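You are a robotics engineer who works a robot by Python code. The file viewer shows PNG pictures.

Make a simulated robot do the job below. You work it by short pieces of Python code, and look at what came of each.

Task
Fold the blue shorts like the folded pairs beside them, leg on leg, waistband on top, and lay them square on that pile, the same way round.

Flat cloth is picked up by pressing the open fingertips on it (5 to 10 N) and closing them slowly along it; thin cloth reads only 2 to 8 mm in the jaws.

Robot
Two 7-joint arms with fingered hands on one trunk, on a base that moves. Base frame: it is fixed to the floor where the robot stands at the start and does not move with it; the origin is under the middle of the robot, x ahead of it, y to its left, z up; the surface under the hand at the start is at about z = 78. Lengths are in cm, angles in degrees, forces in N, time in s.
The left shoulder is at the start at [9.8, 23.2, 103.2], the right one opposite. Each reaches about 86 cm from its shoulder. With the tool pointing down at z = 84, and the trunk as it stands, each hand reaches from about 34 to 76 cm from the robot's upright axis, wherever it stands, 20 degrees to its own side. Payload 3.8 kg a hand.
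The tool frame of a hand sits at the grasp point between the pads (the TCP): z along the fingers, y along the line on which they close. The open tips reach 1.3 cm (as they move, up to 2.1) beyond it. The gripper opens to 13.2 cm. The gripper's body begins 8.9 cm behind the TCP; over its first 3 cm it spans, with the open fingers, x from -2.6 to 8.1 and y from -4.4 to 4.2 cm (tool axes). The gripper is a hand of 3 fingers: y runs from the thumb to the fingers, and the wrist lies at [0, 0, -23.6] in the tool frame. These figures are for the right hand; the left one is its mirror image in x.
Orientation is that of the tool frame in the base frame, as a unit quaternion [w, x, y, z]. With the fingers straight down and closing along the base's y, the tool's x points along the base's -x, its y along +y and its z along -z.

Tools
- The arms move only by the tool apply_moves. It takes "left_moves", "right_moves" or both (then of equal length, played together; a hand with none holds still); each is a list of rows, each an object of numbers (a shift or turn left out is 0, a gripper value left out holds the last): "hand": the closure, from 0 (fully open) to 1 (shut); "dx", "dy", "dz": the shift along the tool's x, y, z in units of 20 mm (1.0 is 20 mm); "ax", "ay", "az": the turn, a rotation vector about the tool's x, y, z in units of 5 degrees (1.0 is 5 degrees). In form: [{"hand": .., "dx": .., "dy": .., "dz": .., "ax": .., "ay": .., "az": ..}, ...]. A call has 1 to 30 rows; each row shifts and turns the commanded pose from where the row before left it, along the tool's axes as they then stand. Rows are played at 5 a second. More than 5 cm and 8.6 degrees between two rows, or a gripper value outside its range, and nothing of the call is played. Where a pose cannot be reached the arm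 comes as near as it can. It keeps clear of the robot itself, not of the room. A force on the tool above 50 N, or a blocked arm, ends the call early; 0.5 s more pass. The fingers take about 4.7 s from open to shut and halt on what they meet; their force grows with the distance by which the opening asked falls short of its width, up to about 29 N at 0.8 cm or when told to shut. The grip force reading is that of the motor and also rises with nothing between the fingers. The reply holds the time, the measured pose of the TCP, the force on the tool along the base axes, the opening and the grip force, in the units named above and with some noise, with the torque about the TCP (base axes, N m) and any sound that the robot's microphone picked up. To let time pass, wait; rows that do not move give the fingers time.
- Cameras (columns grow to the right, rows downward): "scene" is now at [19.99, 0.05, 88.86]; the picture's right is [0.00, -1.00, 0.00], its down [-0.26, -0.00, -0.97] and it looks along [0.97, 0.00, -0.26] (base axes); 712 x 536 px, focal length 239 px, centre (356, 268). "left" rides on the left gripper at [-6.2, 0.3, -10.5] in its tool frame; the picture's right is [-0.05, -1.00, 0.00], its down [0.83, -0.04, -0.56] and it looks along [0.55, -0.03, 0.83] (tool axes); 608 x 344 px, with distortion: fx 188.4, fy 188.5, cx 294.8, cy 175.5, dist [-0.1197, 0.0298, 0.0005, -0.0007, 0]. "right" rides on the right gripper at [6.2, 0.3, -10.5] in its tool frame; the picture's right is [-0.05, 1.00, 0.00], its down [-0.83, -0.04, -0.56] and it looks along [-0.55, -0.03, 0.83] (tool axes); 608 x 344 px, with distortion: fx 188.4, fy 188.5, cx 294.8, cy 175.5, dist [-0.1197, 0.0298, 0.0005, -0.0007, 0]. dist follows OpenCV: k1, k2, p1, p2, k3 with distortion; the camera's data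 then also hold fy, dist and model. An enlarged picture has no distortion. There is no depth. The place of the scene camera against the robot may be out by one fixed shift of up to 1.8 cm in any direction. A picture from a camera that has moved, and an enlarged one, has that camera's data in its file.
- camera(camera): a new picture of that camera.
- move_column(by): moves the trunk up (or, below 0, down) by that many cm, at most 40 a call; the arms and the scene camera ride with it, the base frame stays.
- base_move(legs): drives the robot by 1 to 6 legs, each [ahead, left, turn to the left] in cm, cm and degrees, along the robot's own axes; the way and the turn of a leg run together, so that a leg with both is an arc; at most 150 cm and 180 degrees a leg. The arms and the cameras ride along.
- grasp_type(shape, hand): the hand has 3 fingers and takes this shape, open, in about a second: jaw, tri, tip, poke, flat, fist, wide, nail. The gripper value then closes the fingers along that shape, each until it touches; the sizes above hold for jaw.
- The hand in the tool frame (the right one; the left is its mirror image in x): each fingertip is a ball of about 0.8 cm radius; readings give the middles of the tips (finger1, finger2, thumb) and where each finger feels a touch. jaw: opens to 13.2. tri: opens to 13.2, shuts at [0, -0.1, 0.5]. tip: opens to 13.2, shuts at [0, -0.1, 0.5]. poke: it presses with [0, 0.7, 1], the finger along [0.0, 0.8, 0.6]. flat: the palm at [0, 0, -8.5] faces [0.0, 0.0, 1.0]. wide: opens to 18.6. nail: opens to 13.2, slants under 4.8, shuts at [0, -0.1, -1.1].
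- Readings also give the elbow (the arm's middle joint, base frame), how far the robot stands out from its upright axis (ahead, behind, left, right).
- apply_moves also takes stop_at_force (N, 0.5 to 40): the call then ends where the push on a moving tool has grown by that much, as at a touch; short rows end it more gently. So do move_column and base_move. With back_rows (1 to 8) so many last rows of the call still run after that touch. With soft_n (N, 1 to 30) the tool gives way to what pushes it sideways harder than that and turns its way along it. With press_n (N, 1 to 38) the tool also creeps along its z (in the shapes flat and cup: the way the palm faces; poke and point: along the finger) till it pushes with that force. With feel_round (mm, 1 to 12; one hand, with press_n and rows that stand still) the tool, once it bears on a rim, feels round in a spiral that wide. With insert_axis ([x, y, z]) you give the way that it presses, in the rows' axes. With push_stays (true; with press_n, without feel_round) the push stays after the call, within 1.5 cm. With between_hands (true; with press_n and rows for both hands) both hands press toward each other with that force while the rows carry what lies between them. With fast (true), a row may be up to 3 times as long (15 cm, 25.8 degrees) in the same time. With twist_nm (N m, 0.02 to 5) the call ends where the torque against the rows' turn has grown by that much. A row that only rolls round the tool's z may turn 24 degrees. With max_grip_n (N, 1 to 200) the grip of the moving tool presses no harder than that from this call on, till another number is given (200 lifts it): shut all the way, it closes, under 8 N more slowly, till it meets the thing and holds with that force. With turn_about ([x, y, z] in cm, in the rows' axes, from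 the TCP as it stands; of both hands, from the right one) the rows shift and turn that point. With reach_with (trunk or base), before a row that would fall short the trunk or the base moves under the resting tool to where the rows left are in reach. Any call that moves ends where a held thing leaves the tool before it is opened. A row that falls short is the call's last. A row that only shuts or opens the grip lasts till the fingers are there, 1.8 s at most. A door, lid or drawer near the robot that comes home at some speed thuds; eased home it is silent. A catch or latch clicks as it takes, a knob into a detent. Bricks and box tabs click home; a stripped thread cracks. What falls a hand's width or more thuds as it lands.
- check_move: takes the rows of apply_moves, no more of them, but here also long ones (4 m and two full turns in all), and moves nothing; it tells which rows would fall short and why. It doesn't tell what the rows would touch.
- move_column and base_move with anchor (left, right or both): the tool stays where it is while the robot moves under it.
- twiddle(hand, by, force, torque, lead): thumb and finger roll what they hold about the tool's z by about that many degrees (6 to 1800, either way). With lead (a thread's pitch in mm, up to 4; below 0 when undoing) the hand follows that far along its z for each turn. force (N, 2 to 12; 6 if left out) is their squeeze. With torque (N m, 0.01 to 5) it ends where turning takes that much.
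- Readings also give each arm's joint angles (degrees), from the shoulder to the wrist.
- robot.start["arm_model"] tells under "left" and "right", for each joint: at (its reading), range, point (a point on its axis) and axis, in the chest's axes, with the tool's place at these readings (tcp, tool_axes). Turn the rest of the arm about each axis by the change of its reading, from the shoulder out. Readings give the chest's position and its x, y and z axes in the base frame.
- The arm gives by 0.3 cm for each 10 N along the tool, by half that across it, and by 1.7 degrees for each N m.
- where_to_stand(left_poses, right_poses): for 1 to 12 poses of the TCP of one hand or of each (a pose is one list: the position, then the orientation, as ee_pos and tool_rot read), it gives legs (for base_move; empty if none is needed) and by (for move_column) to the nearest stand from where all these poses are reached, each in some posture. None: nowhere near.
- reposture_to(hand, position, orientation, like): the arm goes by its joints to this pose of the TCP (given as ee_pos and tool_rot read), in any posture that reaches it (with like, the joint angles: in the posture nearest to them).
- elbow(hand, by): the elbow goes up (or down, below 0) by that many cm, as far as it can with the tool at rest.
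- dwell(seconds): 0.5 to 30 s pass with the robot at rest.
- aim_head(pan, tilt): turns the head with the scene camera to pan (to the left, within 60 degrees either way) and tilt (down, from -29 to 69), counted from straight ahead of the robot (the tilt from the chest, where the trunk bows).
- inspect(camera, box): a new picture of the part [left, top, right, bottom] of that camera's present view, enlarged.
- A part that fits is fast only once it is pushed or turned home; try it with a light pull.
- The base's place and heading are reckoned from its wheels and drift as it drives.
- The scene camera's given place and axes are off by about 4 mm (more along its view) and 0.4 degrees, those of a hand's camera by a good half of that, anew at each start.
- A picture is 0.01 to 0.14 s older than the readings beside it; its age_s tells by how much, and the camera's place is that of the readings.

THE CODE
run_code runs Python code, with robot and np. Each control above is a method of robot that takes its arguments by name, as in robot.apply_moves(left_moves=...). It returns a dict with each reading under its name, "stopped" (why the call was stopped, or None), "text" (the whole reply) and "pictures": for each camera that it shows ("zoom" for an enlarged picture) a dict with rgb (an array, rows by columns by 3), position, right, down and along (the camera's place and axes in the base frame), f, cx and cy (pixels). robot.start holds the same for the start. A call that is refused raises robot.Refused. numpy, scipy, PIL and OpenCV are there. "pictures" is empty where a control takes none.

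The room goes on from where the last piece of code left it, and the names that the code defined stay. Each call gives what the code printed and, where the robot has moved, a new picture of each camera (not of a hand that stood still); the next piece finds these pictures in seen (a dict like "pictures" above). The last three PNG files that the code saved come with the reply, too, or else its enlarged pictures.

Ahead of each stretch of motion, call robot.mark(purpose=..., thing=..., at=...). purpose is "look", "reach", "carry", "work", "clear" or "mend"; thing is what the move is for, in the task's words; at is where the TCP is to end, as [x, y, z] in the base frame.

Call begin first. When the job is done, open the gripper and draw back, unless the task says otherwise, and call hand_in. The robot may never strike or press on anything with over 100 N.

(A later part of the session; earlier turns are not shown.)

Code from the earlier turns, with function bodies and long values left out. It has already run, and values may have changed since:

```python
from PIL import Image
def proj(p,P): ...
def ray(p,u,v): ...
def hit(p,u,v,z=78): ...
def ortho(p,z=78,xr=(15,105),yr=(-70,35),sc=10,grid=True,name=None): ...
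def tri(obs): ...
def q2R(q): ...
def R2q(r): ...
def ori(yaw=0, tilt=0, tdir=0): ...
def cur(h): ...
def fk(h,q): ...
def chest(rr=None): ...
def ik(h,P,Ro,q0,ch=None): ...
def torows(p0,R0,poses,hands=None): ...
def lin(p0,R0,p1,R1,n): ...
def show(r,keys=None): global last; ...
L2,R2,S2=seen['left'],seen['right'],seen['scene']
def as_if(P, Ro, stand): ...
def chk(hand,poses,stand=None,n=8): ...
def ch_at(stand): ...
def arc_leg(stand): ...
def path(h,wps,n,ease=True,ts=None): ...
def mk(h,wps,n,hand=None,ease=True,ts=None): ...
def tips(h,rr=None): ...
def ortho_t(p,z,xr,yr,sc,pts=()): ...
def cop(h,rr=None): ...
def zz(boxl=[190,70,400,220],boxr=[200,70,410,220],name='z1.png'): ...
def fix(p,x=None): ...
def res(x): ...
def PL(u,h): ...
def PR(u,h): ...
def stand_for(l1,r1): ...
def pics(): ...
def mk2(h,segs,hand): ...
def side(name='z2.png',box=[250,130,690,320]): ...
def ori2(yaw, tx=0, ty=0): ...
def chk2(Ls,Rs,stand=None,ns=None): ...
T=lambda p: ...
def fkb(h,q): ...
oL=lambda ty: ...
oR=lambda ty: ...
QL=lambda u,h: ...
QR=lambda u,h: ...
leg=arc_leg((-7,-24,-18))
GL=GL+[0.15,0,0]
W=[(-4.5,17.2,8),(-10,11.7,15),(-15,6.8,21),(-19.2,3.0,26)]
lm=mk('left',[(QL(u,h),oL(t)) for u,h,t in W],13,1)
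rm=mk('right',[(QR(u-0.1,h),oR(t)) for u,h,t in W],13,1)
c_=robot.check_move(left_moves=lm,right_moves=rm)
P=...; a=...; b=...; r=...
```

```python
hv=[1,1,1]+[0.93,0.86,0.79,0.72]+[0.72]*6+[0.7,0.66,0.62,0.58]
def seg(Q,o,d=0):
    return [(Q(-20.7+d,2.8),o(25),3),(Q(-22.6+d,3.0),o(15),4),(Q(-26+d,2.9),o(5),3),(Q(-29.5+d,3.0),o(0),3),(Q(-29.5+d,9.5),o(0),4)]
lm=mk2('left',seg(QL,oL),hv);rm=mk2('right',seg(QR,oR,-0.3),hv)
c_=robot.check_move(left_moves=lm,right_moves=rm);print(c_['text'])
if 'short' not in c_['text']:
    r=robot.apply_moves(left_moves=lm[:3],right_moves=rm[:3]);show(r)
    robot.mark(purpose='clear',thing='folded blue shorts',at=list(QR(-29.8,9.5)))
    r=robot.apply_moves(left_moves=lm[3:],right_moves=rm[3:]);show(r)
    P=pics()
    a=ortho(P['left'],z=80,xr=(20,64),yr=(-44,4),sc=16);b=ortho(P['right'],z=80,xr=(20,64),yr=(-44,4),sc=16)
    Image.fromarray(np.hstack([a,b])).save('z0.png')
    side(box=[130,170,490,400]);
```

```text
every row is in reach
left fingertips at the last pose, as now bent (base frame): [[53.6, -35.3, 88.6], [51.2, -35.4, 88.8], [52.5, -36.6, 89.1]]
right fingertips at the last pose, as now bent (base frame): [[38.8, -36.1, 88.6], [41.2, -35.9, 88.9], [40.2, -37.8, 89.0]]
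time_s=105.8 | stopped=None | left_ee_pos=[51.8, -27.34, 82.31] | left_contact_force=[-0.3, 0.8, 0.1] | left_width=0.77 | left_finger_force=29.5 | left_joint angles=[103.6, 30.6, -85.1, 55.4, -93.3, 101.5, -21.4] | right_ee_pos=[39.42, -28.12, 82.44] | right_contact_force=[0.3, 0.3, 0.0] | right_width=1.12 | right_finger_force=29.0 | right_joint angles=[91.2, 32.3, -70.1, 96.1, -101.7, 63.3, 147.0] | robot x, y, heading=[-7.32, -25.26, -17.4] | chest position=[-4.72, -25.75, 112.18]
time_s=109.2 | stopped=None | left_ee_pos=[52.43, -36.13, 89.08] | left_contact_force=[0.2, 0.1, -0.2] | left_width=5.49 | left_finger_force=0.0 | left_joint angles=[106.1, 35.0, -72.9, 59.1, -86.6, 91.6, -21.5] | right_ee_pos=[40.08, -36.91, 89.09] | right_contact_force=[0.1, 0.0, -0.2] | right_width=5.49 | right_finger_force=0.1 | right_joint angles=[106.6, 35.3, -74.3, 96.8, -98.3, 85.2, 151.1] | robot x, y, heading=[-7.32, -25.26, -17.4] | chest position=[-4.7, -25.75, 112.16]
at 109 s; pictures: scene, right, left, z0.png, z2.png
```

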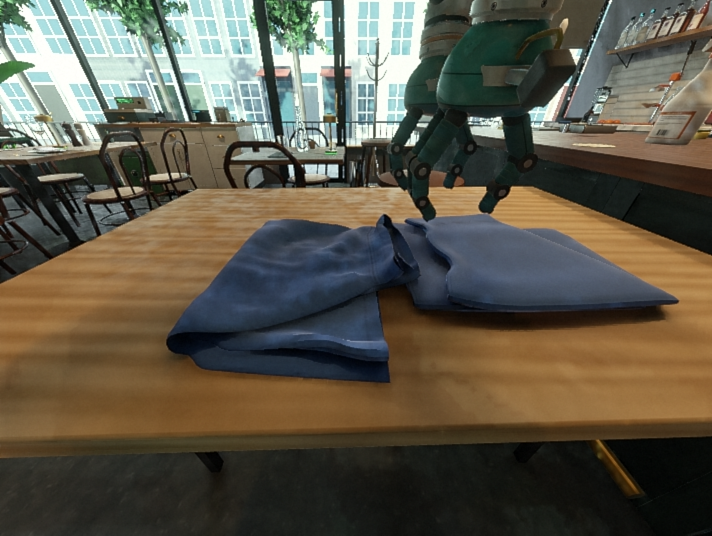

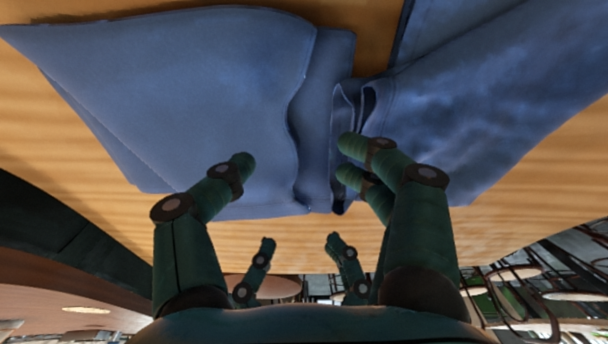

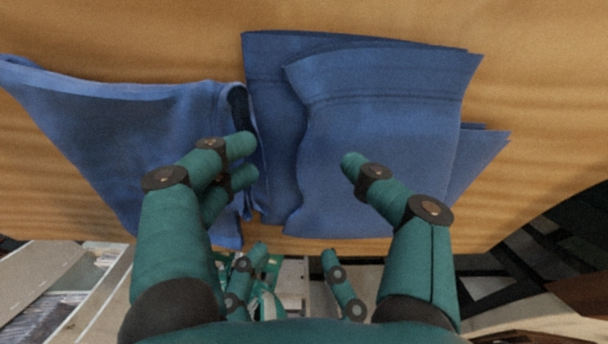

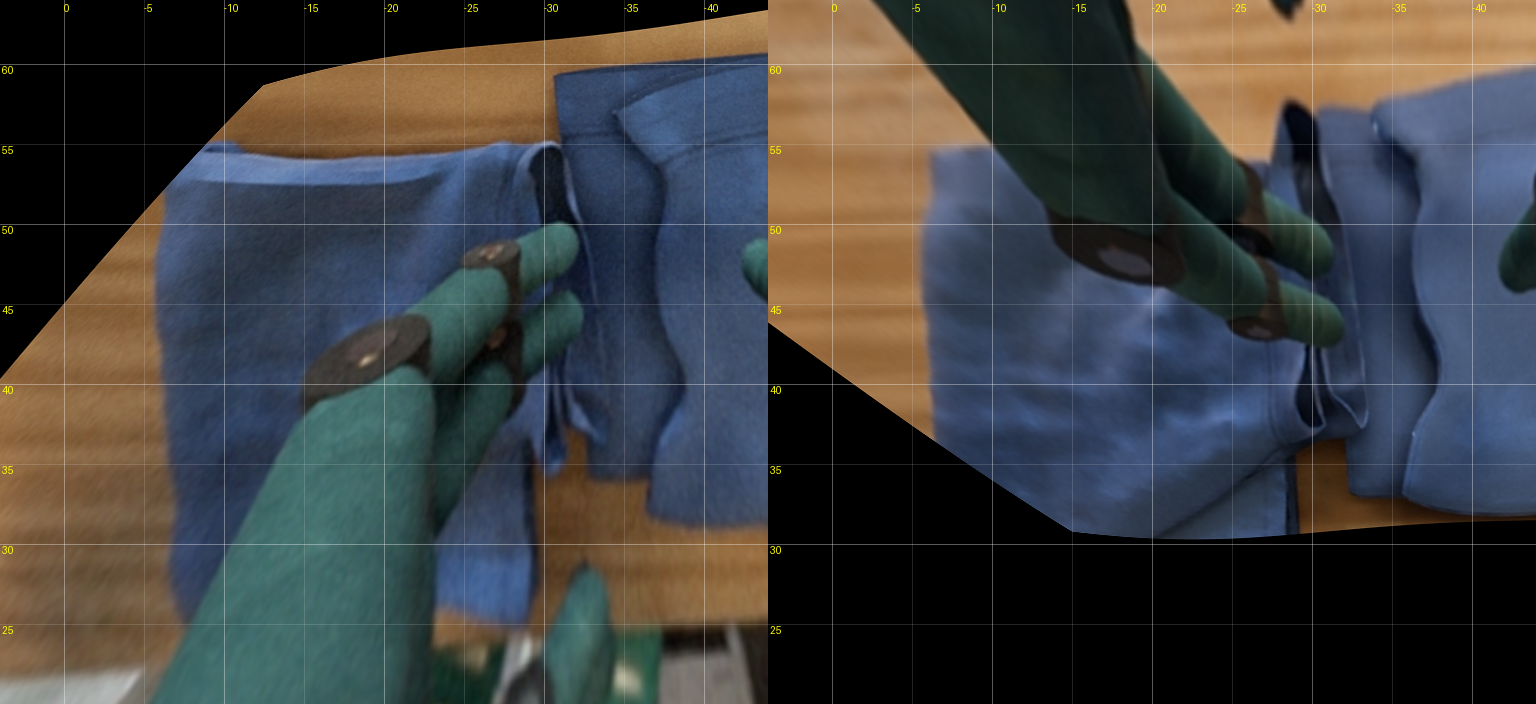

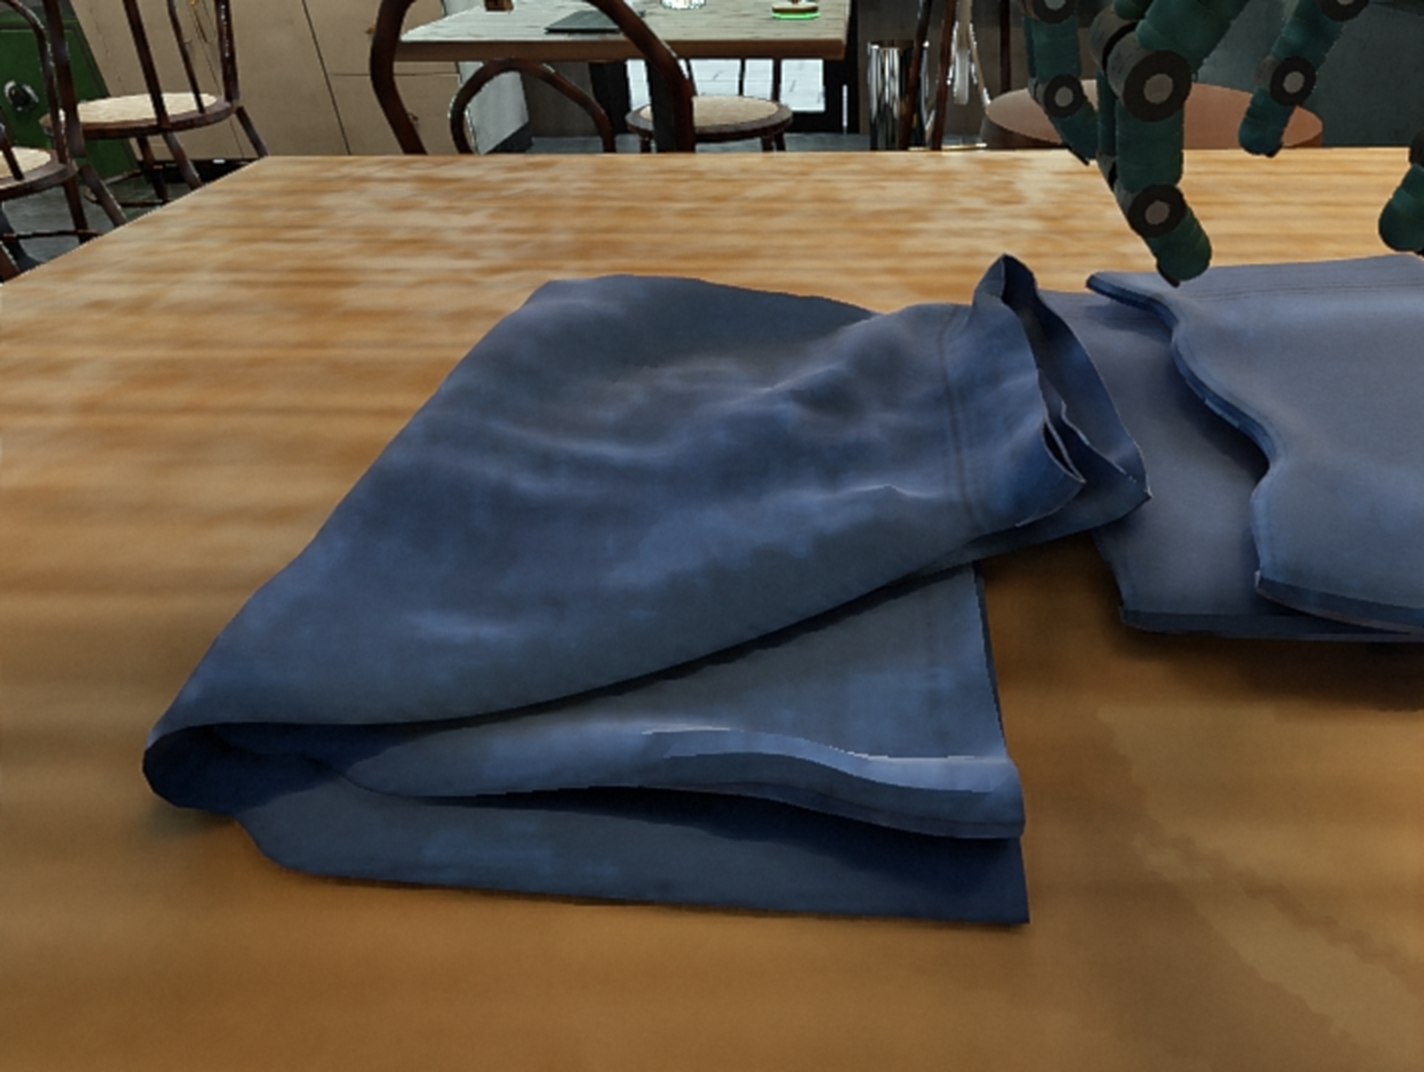

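```python
a=ortho(P['left'],z=80.4,xr=(24,66),yr=(-68,-24),sc=16);b=ortho(P['right'],z=80.4,xr=(24,66),yr=(-68,-24),sc=16)
c=ortho(fix(P['scene']),z=80.4,xr=(24,66),yr=(-68,-24),sc=16);d=ortho(R2,z=80.4,xr=(24,66),yr=(-68,-24),sc=16)
Image.fromarray(np.vstack([np.hstack([a,b]),np.hstack([c,d])])).save('z0.png')
zs=side(box=[370,200,700,330])
z1,z2=zz([215,15,530,250],[0,0,370,230],'z1.png');Image.open('z1.png').resize((1824,519),Image.LANCZOS).save('z1.png')
```

```text
at 109 s; pictures: z0.png, z2.png, z1.png
```

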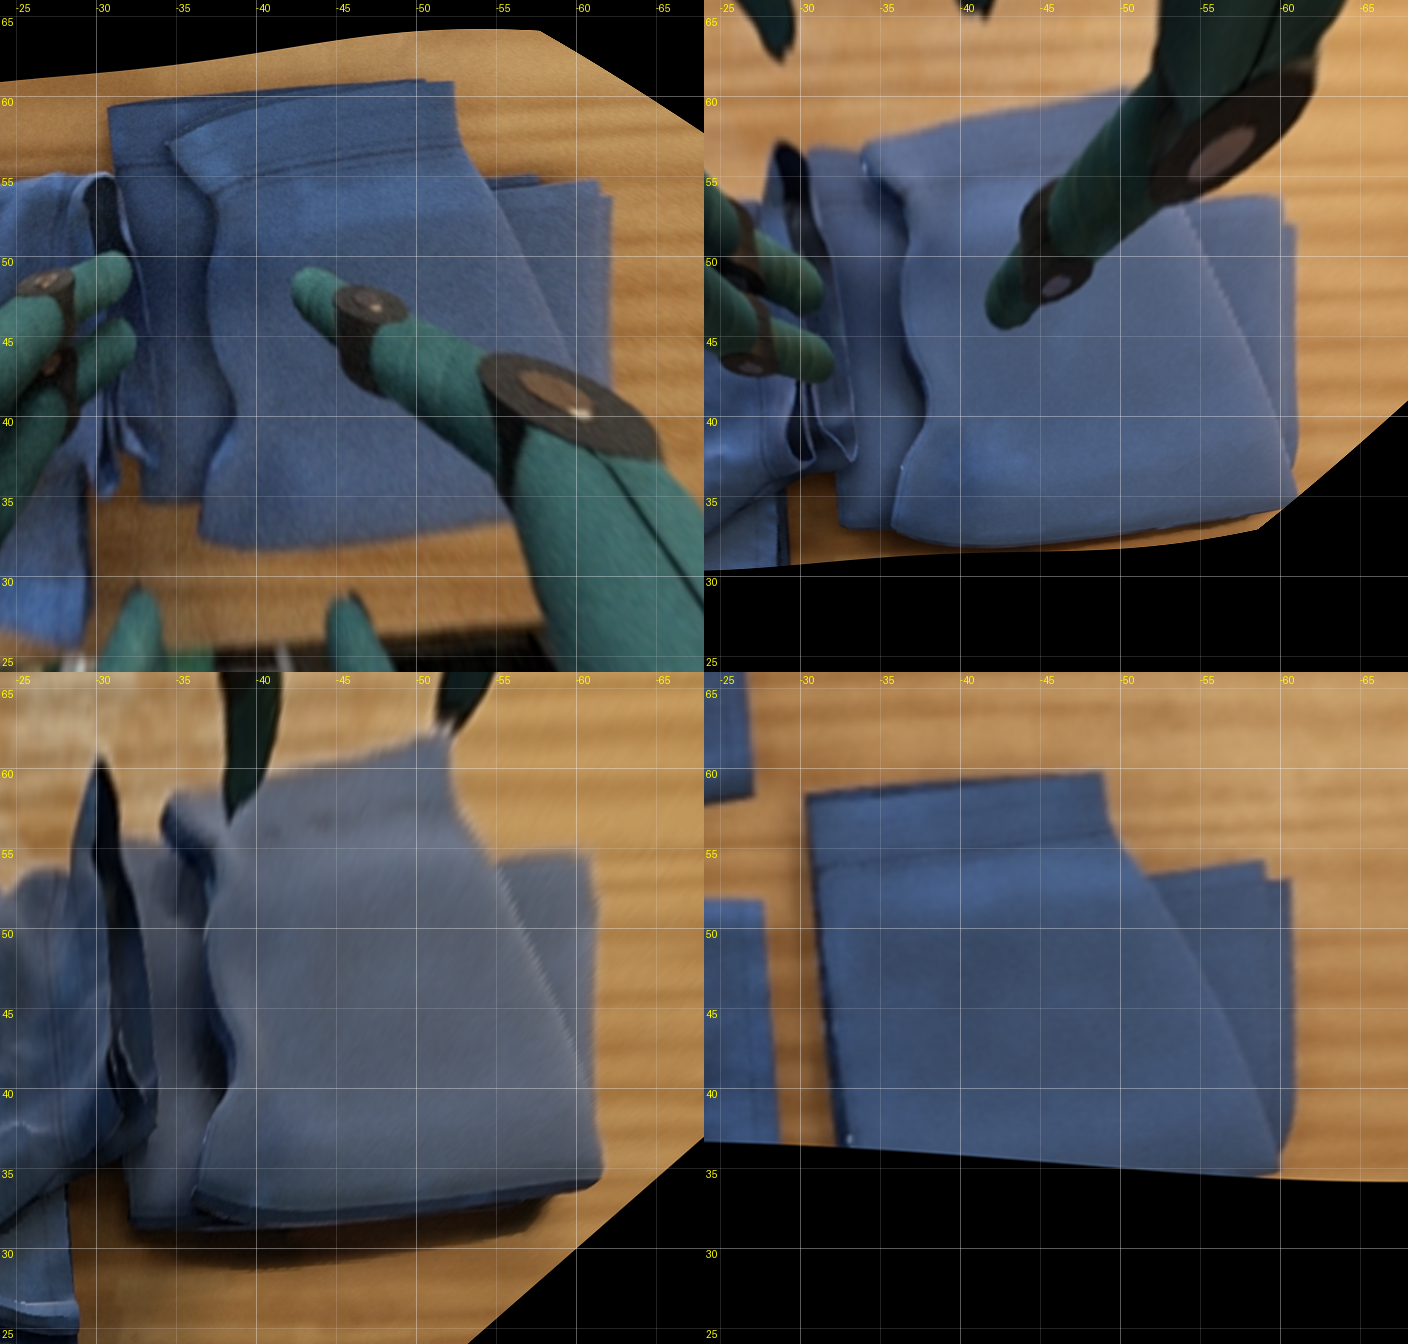

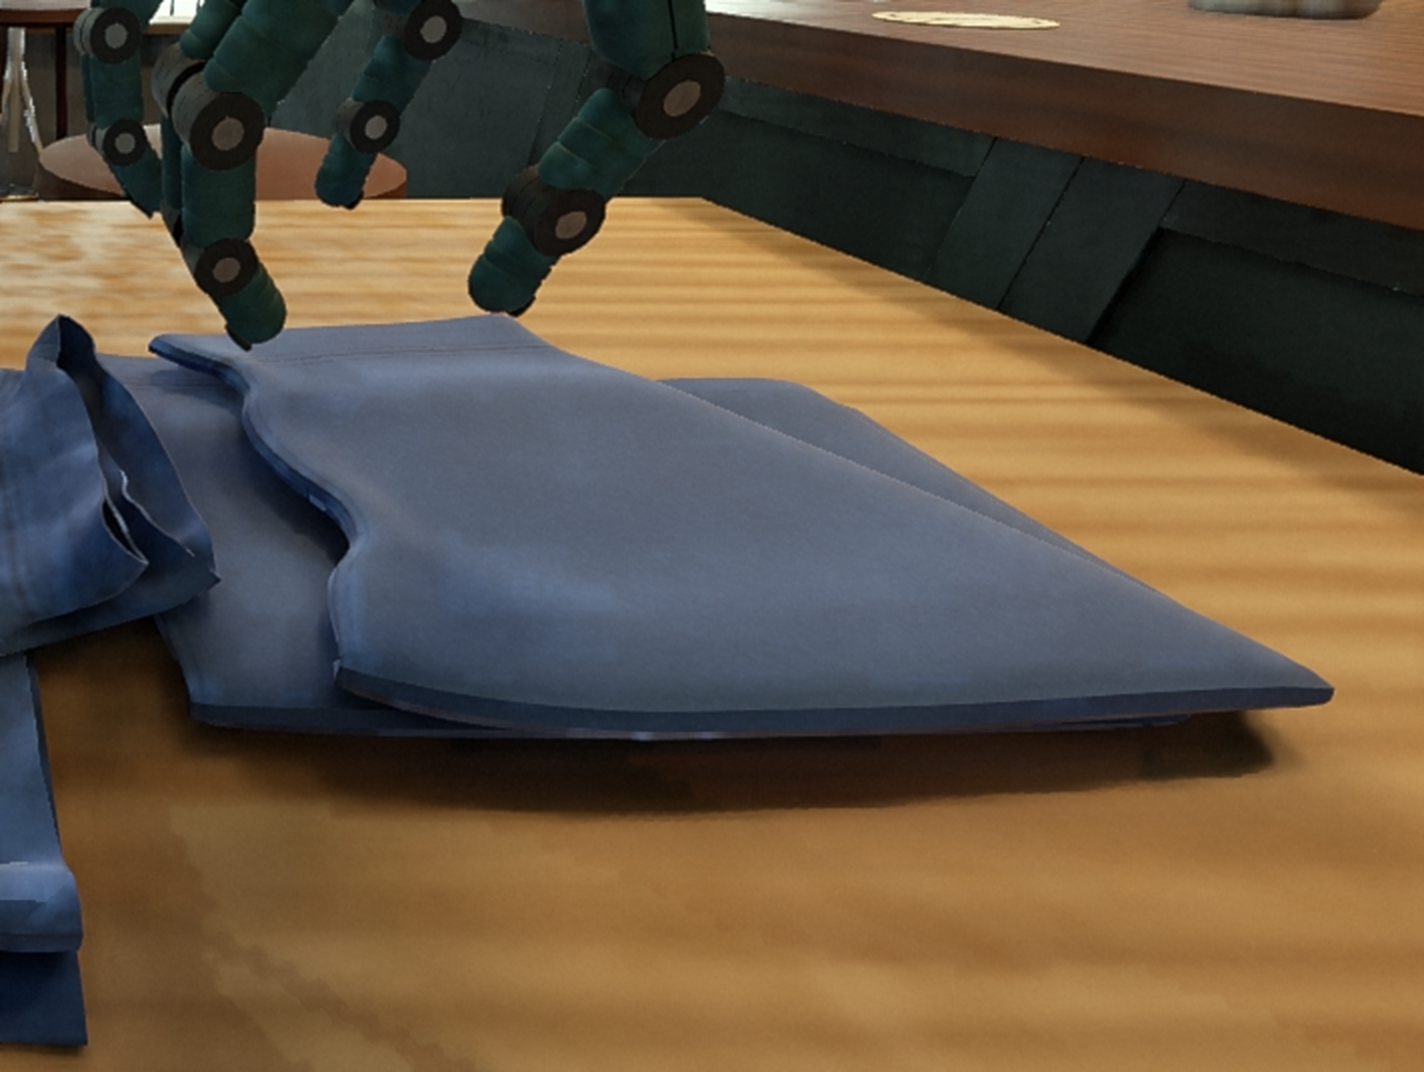

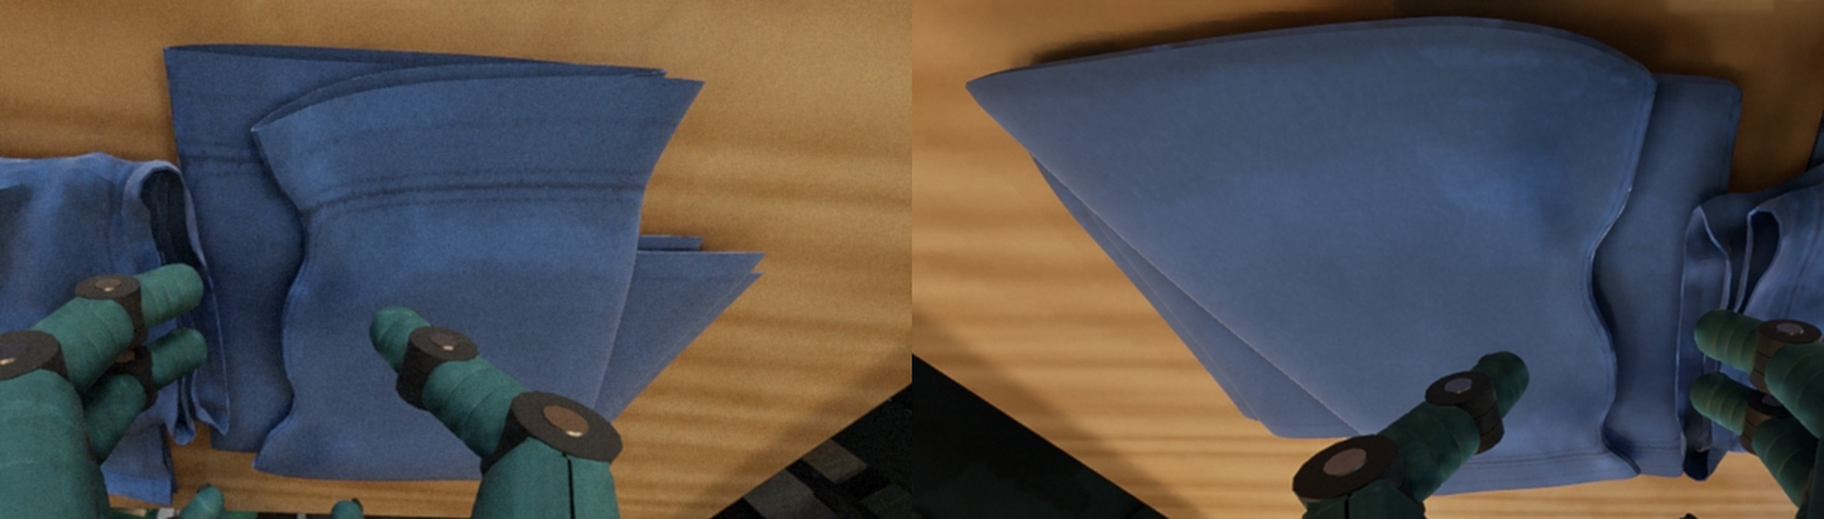

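```python
k=1/1.5;F=fix(zs)
for nm,a,b,c in (('far-left',(251,128),(1638,470),(150,347)),('dent far',(303,215),(1602,440),(243,395)),('mid',(284,318),(1614,360),(262,450)),('dent near',(290,408),(1590,265),(352,535)),('near-left',(254,467),(1655,78),(336,678))):
    print(nm,tri([(z1,a[0]*k,a[1]*k),(z2,(b[0]-912)*k,b[1]*k),(F,c[0]/2,c[1]/2)]),tri([(z1,a[0]*k,a[1]*k),(z2,(b[0]-912)*k,b[1]*k)]))
print('far-right',tri([(z1,704*k,82*k),(F,508/2,314/2)]))
print('near-right',tri([(z2,(966-912)*k,84*k),(F,1333/2,692/2)]))
print('lower near-left',tri([(z1,211*k,447*k),(z2,(1738-912)*k,88*k),(F,192/2,712/2)]))
print('lower far-left',hit(z1,164*k,48*k,79.2))
print('my waist fold corner',tri([(z1,160*k,163*k),(z2,(1695-912)*k,479*k),(F,62/2,315/2)]))
print('my waist outer inner-leg',tri([(z1,222*k,430*k),(z2,(1700-912)*k,205*k),(F,218/2,580/2)]))
print('my waist outer top-leg',tri([(z1,187*k,442*k),(z2,(1752-912)*k,212*k),(F,147/2,565/2)]))
zs3=side(box=[380,200,500,320])
```

```text
far-left (array([ 56.91, -34.05,  80.12]), [0.27, 0.36, 0.14]) (array([ 56.94, -34.  ,  79.93]), [0.3, 0.3])
dent far (array([ 53.37, -37.22,  79.75]), [0.06, 0.53, 0.52]) (array([ 53.49, -36.97,  79.96]), [0.25, 0.25])
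mid (array([ 46.78, -36.82,  79.76]), [0.4, 0.67, 0.44]) (array([ 46.72, -36.71,  79.22]), [0.44, 0.44])
dent near (array([ 40.06, -38.22,  80.6 ]), [0.26, 0.35, 0.1]) (array([ 40.08, -38.17,  80.58]), [0.31, 0.31])
near-left (array([ 32.95, -36.03,  80.7 ]), [0.47, 0.34, 0.17]) (array([ 33.05, -36.1 ,  80.93]), [0.39, 0.39])
far-right (array([ 60.9 , -51.66,  80.92]), [0.19, 0.19])
near-right (array([ 34.53, -61.77,  79.98]), [0.18, 0.18])
lower near-left (array([ 33.11, -32.5 ,  79.25]), [0.22, 0.23, 0.09])
lower far-left [ 59.29 -30.43  79.2 ]
my waist fold corner (array([ 55.37, -30.13,  81.92]), [0.55, 0.38, 0.3])
my waist outer inner-leg (array([ 37.07, -33.52,  80.74]), [0.21, 0.31, 0.12])
my waist outer top-leg (array([ 36.75, -31.33,  81.63]), [0.12, 0.24, 0.26])
at 109 s; pictures: z2.png
```

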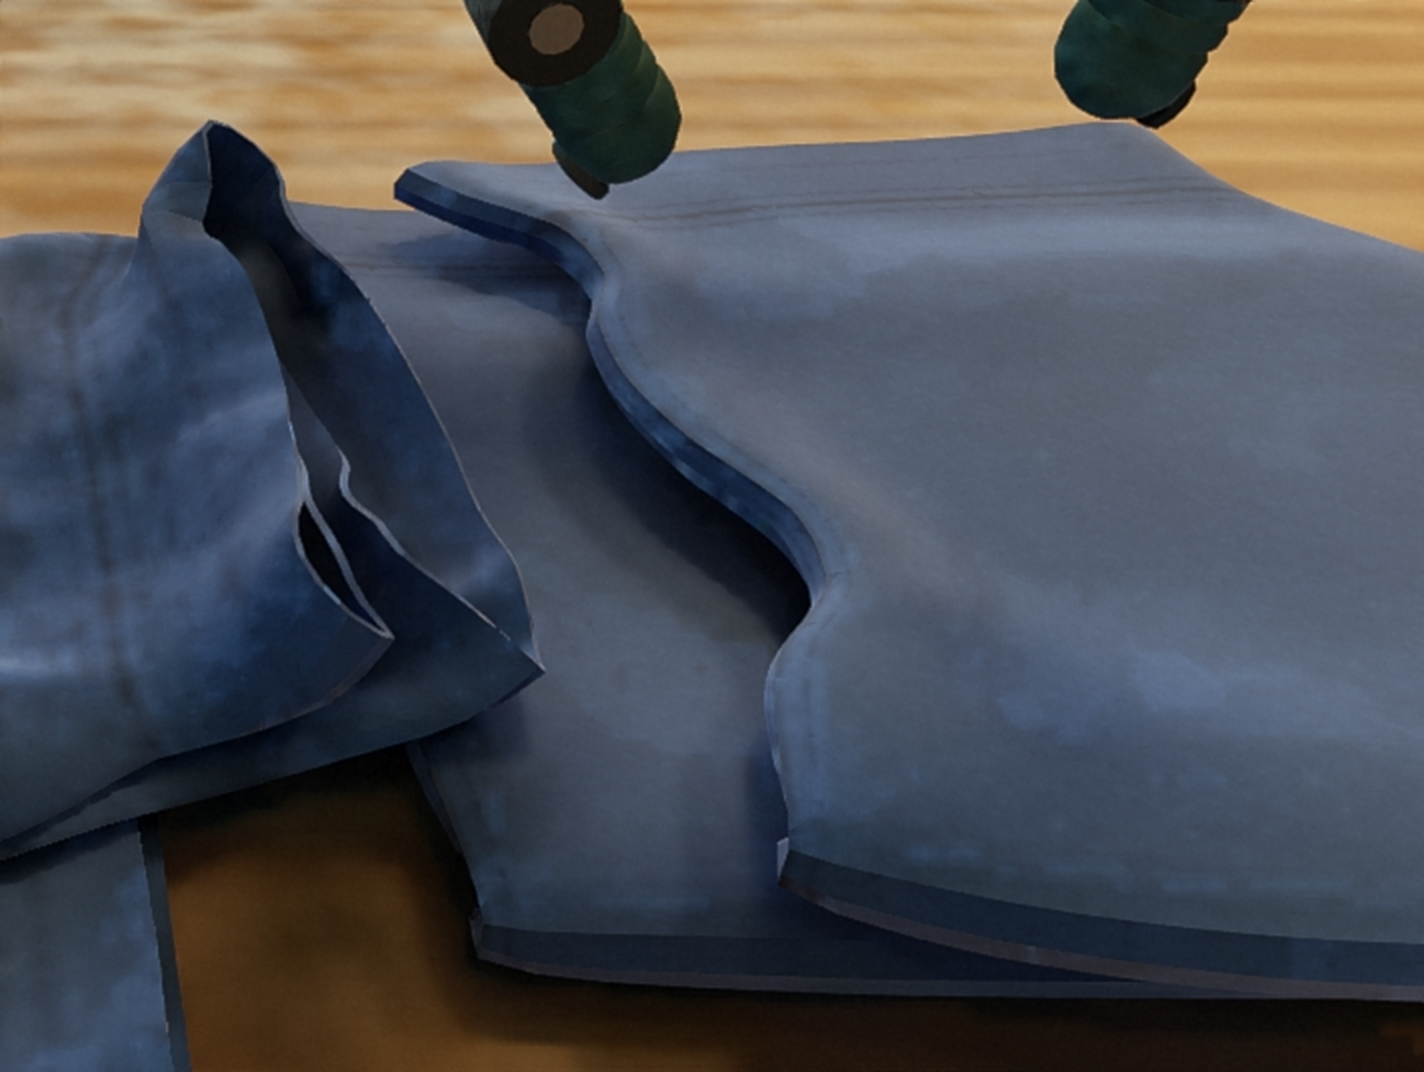

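```python
robot.mark(purpose='mend',thing='top pair of the pile: draw its edge back',at=[52.8,-36,81.8])
oL2=lambda ty:ori2(4,0,ty);oR2=lambda ty:ori2(6,9,ty)
thL=np.array([0,-3.65,0.37]);thR=thL
tl=np.array([53.0,-39.3,81.9])-oL2(7).apply(thL);tr=np.array([39.9,-40.3,82.2])-oR2(7).apply(thR)
lm=mk('left',[(tl,oL2(7))],6,0.58);rm=mk('right',[(tr,oR2(7))],6,0.58)
c_=robot.check_move(left_moves=mk('left',[(tl-[0,0,1.2],oL2(7))],6,0.58),right_moves=mk('right',[(tr-[0,0,1.2],oR2(7))],6,0.58));print(c_['text'])
if 'short' not in c_['text']:
    r=robot.apply_moves(left_moves=lm,right_moves=rm);show(r);print(tips('left'),tips('right'))
    r=robot.apply_moves(left_moves=[{}]*6,right_moves=[{}]*6,press_n=1.6);show(r);print(tips('left'),tips('right'));print(r.get('left_mean force'),r.get('right_mean force'),cop('left'),cop('right'))
    side(box=[380,190,500,320])
```

```text
every row is in reach
left fingertips at the last pose, as now bent (base frame): [[53.7, -32.1, 81.4], [51.4, -32.3, 81.4], [53.1, -39.4, 80.6]]
right fingertips at the last pose, as now bent (base frame): [[37.9, -33.4, 81.4], [40.3, -33.2, 81.8], [39.9, -40.4, 80.9]]
time_s=110.9 | stopped=None | left_ee_pos=[52.74, -35.75, 82.71] | left_contact_force=[0.1, 0.3, 0.6] | left_width=5.49 | left_finger_force=0.0 | left_joint angles=[103.5, 29.8, -78.8, 56.3, -93.3, 88.6, -19.7] | right_ee_pos=[39.43, -36.8, 82.85] | right_contact_force=[0.0, -0.1, 0.2] | right_width=5.49 | right_finger_force=0.0 | right_joint angles=[97.9, 37.1, -75.1, 98.6, -103.0, 76.0, 149.1] | robot x, y, heading=[-7.32, -25.26, -17.4] | chest position=[-4.72, -25.75, 112.16]
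[[ 53.73 -32.16  82.66]
 [ 51.3  -32.26  82.6 ]
 [ 53.02 -39.38  81.85]] [[ 37.91 -33.44  82.46]
 [ 40.25 -33.14  82.92]
 [ 39.93 -40.42  82.01]]
time_s=112.4 | stopped=None | left_ee_pos=[52.76, -35.75, 82.42] | left_contact_force=[0.2, 0.2, 0.9] | left_width=5.49 | left_finger_force=0.0 | left_joint angles=[103.3, 29.7, -78.8, 56.2, -93.4, 88.3, -19.8] | right_ee_pos=[39.39, -36.77, 82.58] | right_contact_force=[-0.1, -0.3, 0.6] | right_width=5.49 | right_finger_force=0.0 | right_joint angles=[97.7, 37.0, -75.3, 98.5, -103.3, 75.8, 149.2] | robot x, y, heading=[-7.32, -25.26, -17.4] | chest position=[-4.72, -25.75, 112.16]
[[ 53.75 -32.16  82.36]
 [ 51.32 -32.26  82.31]
 [ 53.04 -39.38  81.56]] [[ 37.87 -33.41  82.19]
 [ 40.21 -33.11  82.65]
 [ 39.89 -40.39  81.74]]
[0.23, 0.13, 0.54] [-0.05, -0.25, 0.35] [-7.  -8.1] [1.9 5.6]
at 112 s; pictures: scene, right, left, z2.png
```

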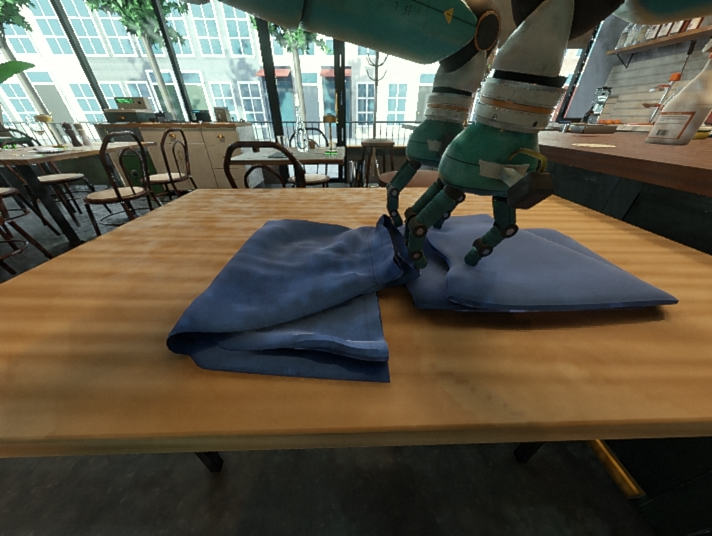

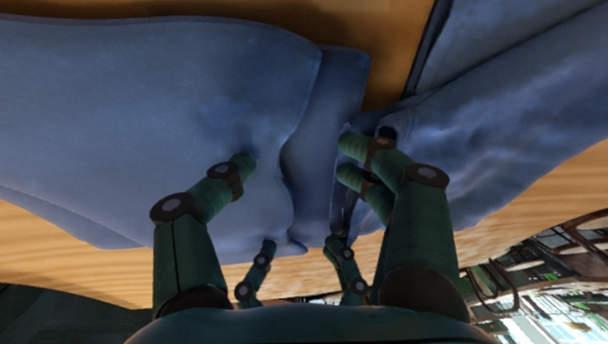

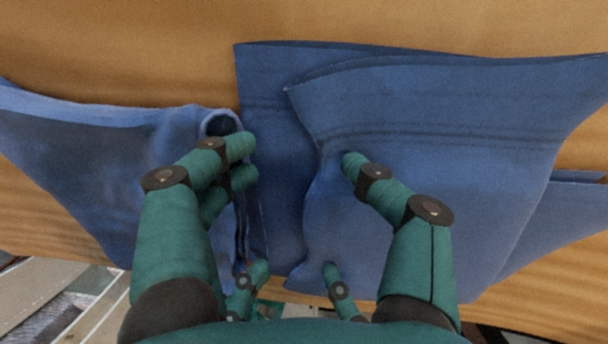

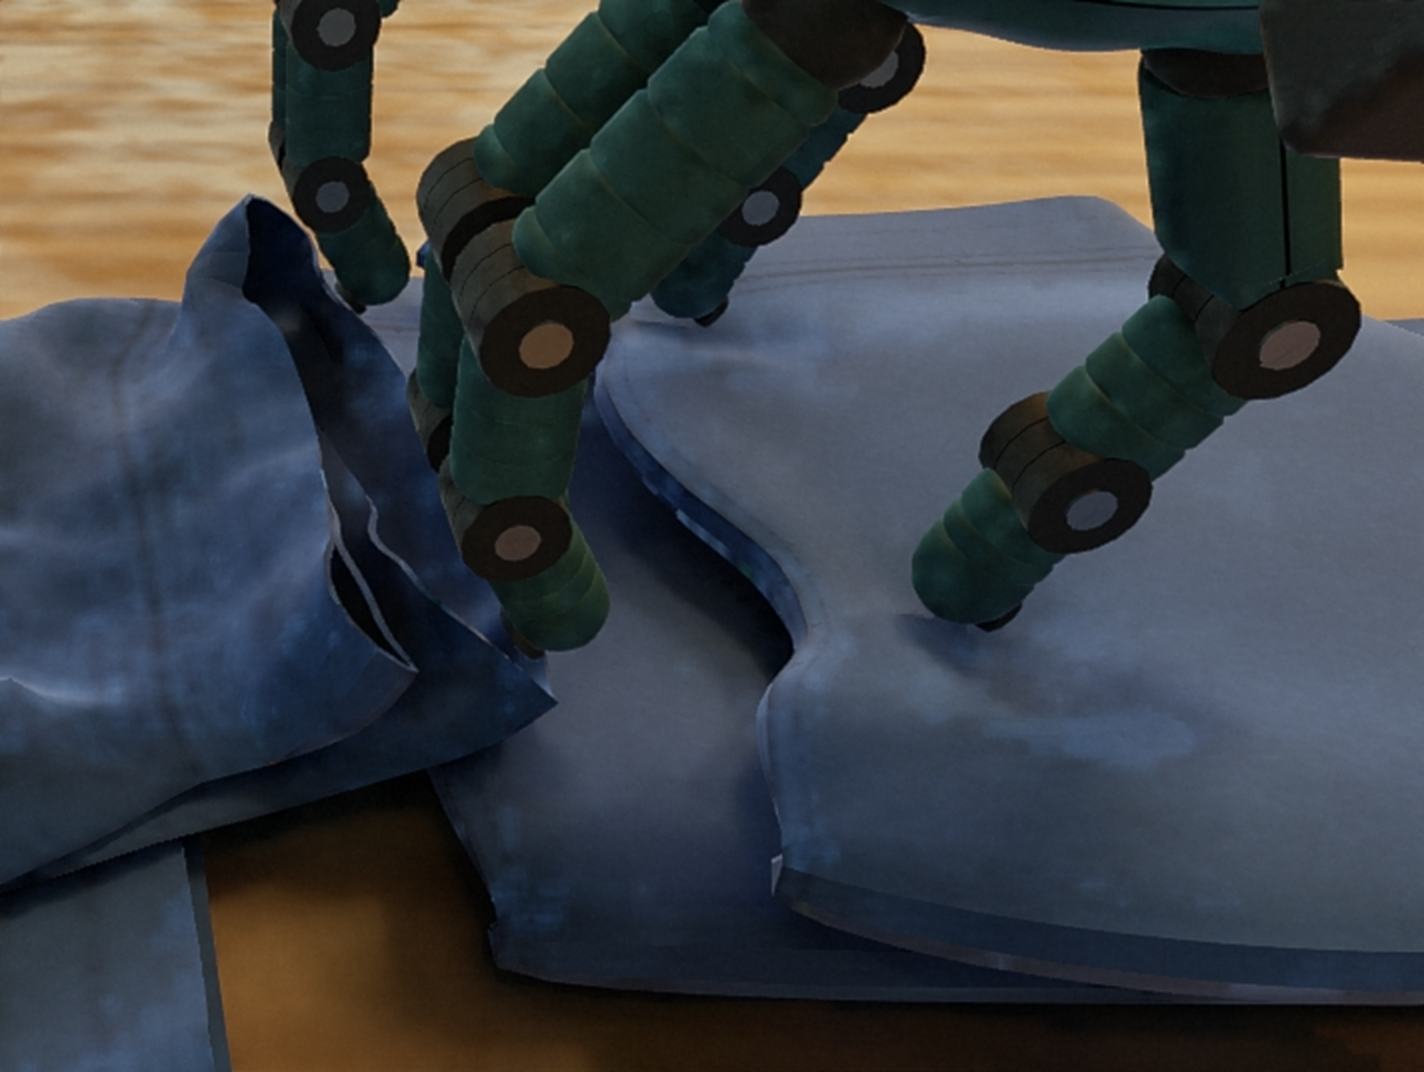

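```python
pl,Rl=cur('left');pr,Rr_=cur('right')
hv=[0.58]+list(np.linspace(0.58,0.87,8)[1:])+[0.87]
lm=mk2('left',[(pl+[0,0,-0.3],Rl,1),(pl+[-0.1,2.2,-0.55],Rl,7),(pl+[-0.1,2.2,-0.55],Rl,1)],hv)
rm=mk2('right',[(pr+[0,0,-0.4],Rr_,1),(pr+[-0.1,2.1,-0.65],Rr_,7),(pr+[-0.1,2.1,-0.65],Rr_,1)],hv)
r=robot.apply_moves(left_moves=lm,right_moves=rm);show(r);print(tips('left'),tips('right'))
P=pics()
a=ortho(P['left'],z=80.4,xr=(24,66),yr=(-68,-24),sc=16);b=ortho(P['right'],z=80.4,xr=(24,66),yr=(-68,-24),sc=16)
Image.fromarray(np.hstack([a,b])).save('z0.png')
zs=side(box=[370,200,700,330])
```

```text
time_s=114.7 | stopped=None | left_ee_pos=[52.71, -33.56, 81.85] | left_contact_force=[0.2, -1.0, 0.9] | left_width=1.78 | left_finger_force=0.0 | left_joint angles=[101.8, 33.9, -78.9, 61.8, -93.7, 87.7, -18.5] | right_ee_pos=[39.34, -34.74, 81.96] | right_contact_force=[0.3, -1.8, 0.5] | right_width=1.68 | right_finger_force=0.1 | right_joint angles=[97.9, 33.7, -75.8, 97.0, -104.5, 76.0, 151.0] | robot x, y, heading=[-7.32, -25.26, -17.4] | chest position=[-4.72, -25.78, 112.15]
[[ 53.81 -32.19  81.6 ]
 [ 51.4  -32.26  81.65]
 [ 52.87 -35.19  81.39]] [[ 38.06 -33.62  81.54]
 [ 40.41 -33.25  81.9 ]
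 [ 39.63 -36.3   81.55]]
at 115 s; pictures: scene, right, left, z0.png, z2.png
```

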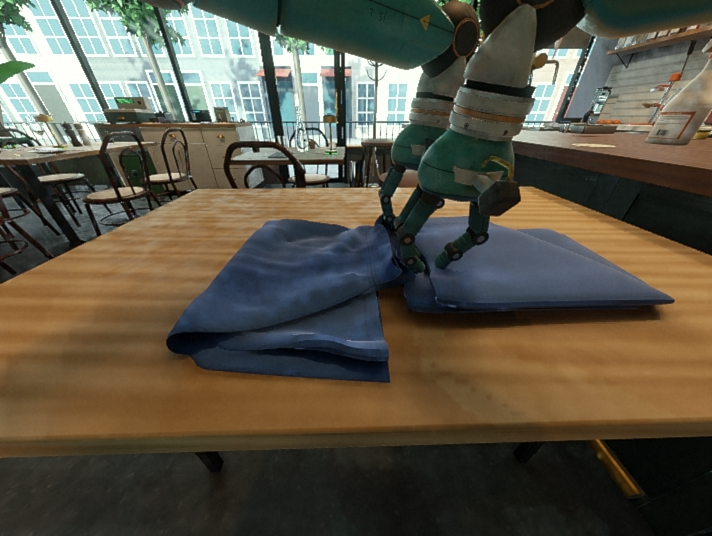

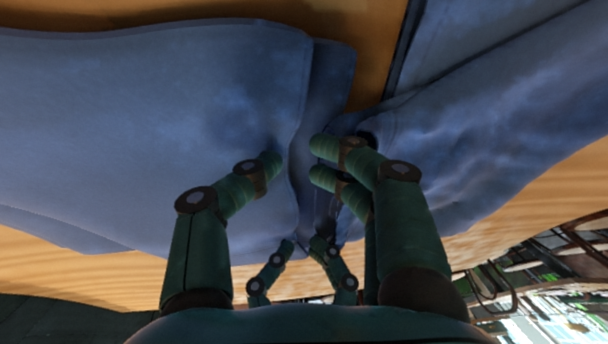

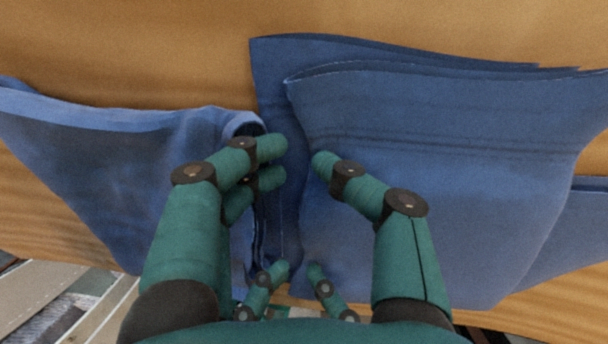

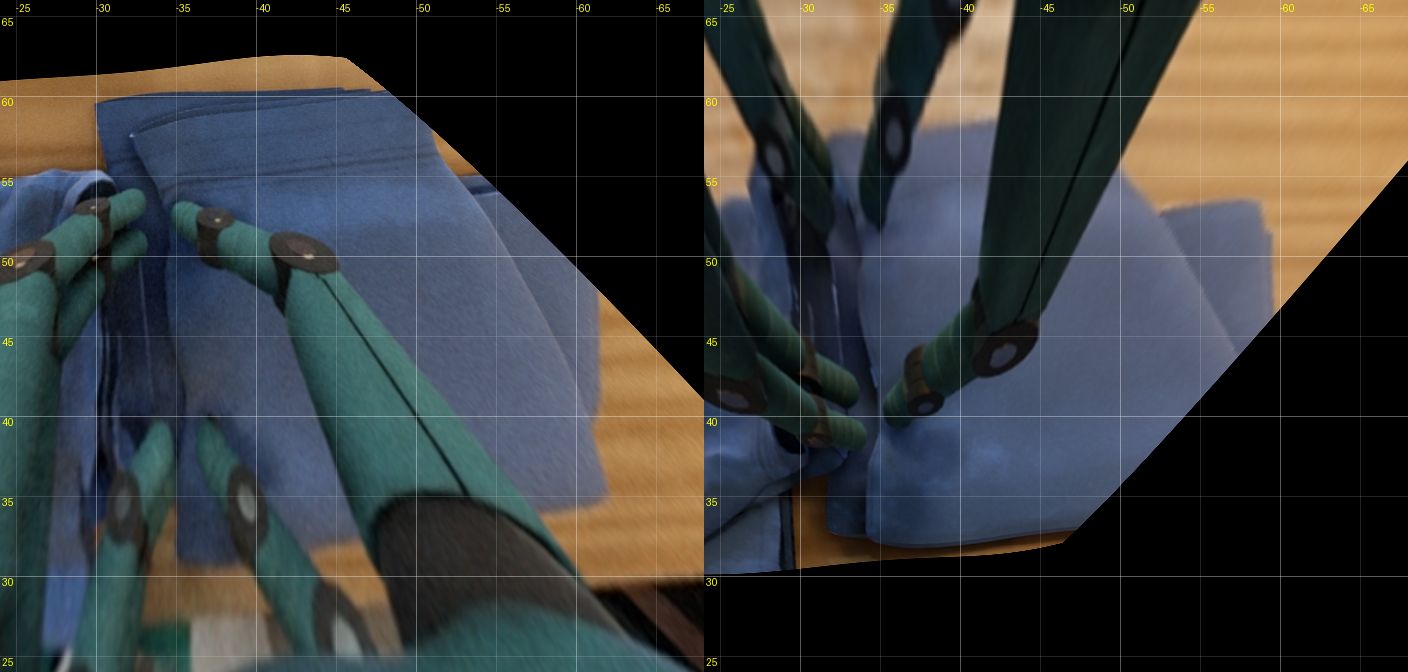

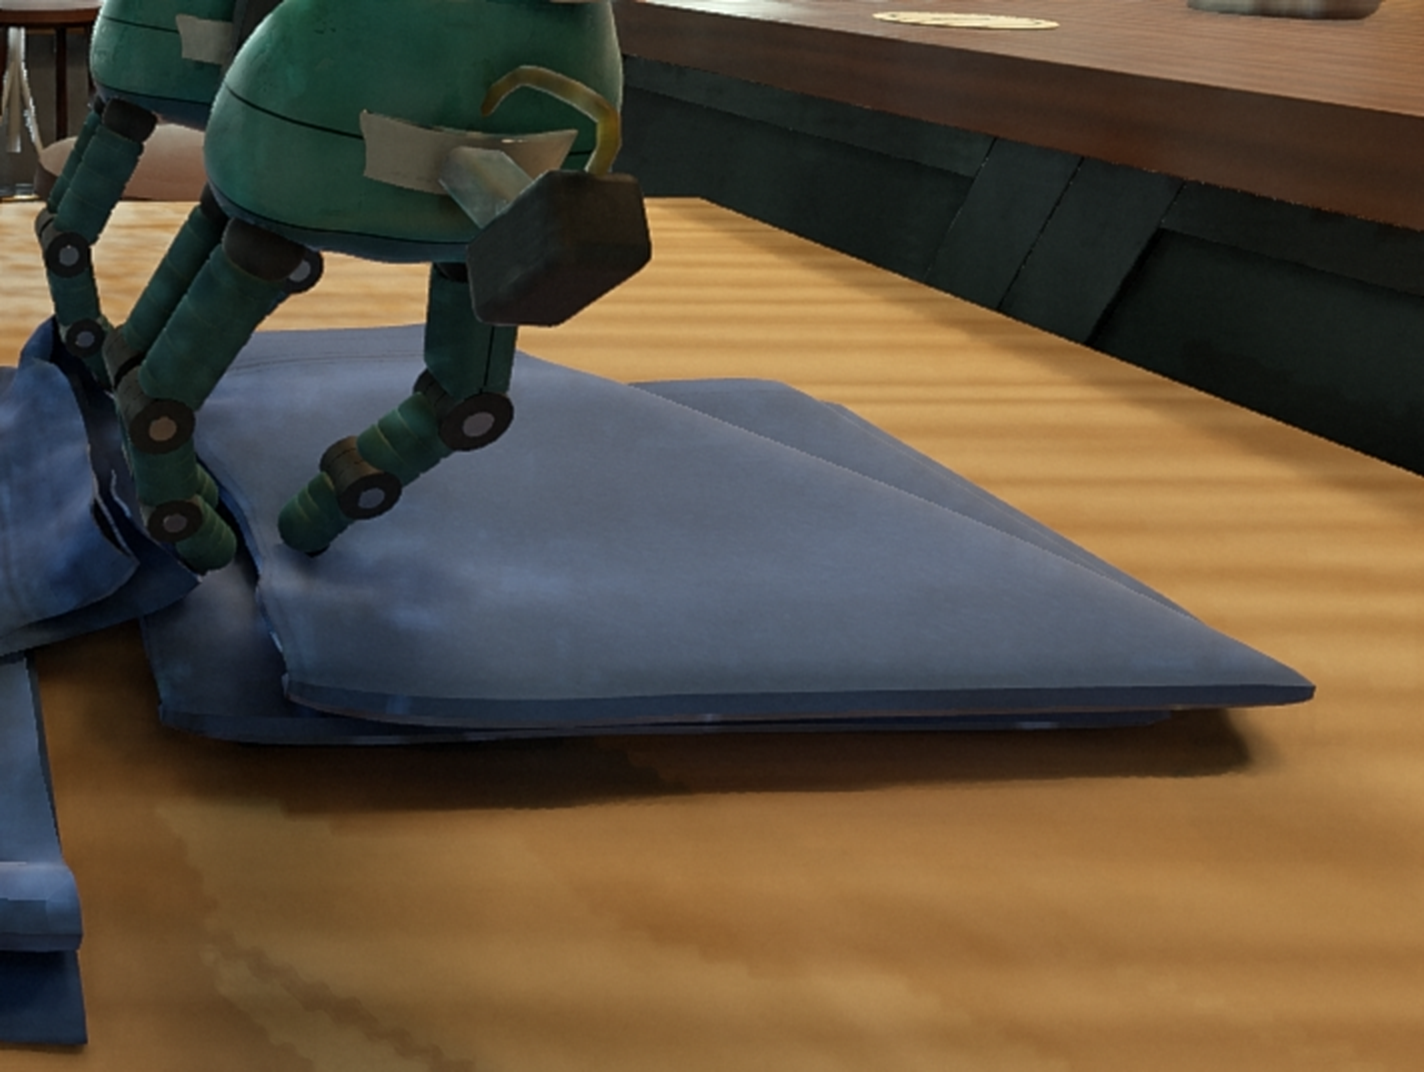

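```python
pl,Rl=cur('left');pr,Rr_=cur('right')
o3L=lambda ty:ori2(3,0,ty);o3R=lambda ty:ori2(6,7,ty)
print(chk2([([50.3,-8.4,87],o3L(-8)),([50.3,-8.4,80],o3L(-9)),([50.3,-11,80],o3L(-19)),([51.5,-26,105],o3L(0))],[([30.8,-8.8,87],o3R(-8)),([30.8,-8.8,80],o3R(-9)),([30.8,-11.3,80],o3R(-19)),([32,-26.5,105],o3R(0))],None,[10,4,4,10]))
robot.mark(purpose='reach',thing='cross fold of the folded blue shorts',at=[30.8,-8.8,80.2])
n=14;hv=[0.87,0.87]+list(np.linspace(0.87,0.6,13)[1:])
lm=mk('left',[(pl+[0,0.1,4],Rl),([51.5,-21,89.5],o3L(0)),([50.3,-8.6,87.5],o3L(-8))],n,hv,ts=[0,0.16,0.55,1])
rm=mk('right',[(pr+[0,0.1,4],Rr_),([35,-22,89.5],o3R(0)),([30.8,-9,87.5],o3R(-8))],n,hv,ts=[0,0.16,0.55,1])
c_=robot.check_move(left_moves=lm,right_moves=rm);print(c_['text'])
if 'short' not in c_['text']:
    r=robot.apply_moves(left_moves=lm,right_moves=rm);show(r)
    P=pics()
    a=ortho(P['left'],z=79.7,xr=(20,64),yr=(-40,4),sc=18);b=ortho(P['right'],z=79.7,xr=(20,64),yr=(-40,4),sc=18)
    Image.fromarray(np.hstack([a,b])).save('z0.png')
    side(box=[140,190,700,400]);
```

```text
every row is in reach
every row is in reach
left fingertips at the last pose, as now bent (base frame): [[51.4, -7.0, 86.8], [49.0, -7.1, 86.9], [50.4, -10.4, 87.4]]
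right fingertips at the last pose, as now bent (base frame): [[29.7, -7.5, 86.6], [32.0, -7.3, 86.9], [31.1, -10.7, 87.4]]
time_s=118.4 | stopped=None | left_ee_pos=[50.28, -8.56, 87.63] | left_contact_force=[0.0, 0.1, -0.2] | left_width=5.18 | left_finger_force=0.1 | left_joint angles=[84.9, 85.8, -66.6, 102.1, -81.3, 75.2, -33.4] | right_ee_pos=[30.95, -8.94, 87.5] | right_contact_force=[-0.2, -0.1, 0.0] | right_width=5.14 | right_finger_force=0.1 | right_joint angles=[121.0, -14.8, -75.7, 61.0, -97.0, 93.1, 167.2] | robot x, y, heading=[-7.32, -25.26, -17.4] | chest position=[-4.71, -25.77, 112.16]
at 118 s; pictures: scene, right, left, z0.png, z2.png
```

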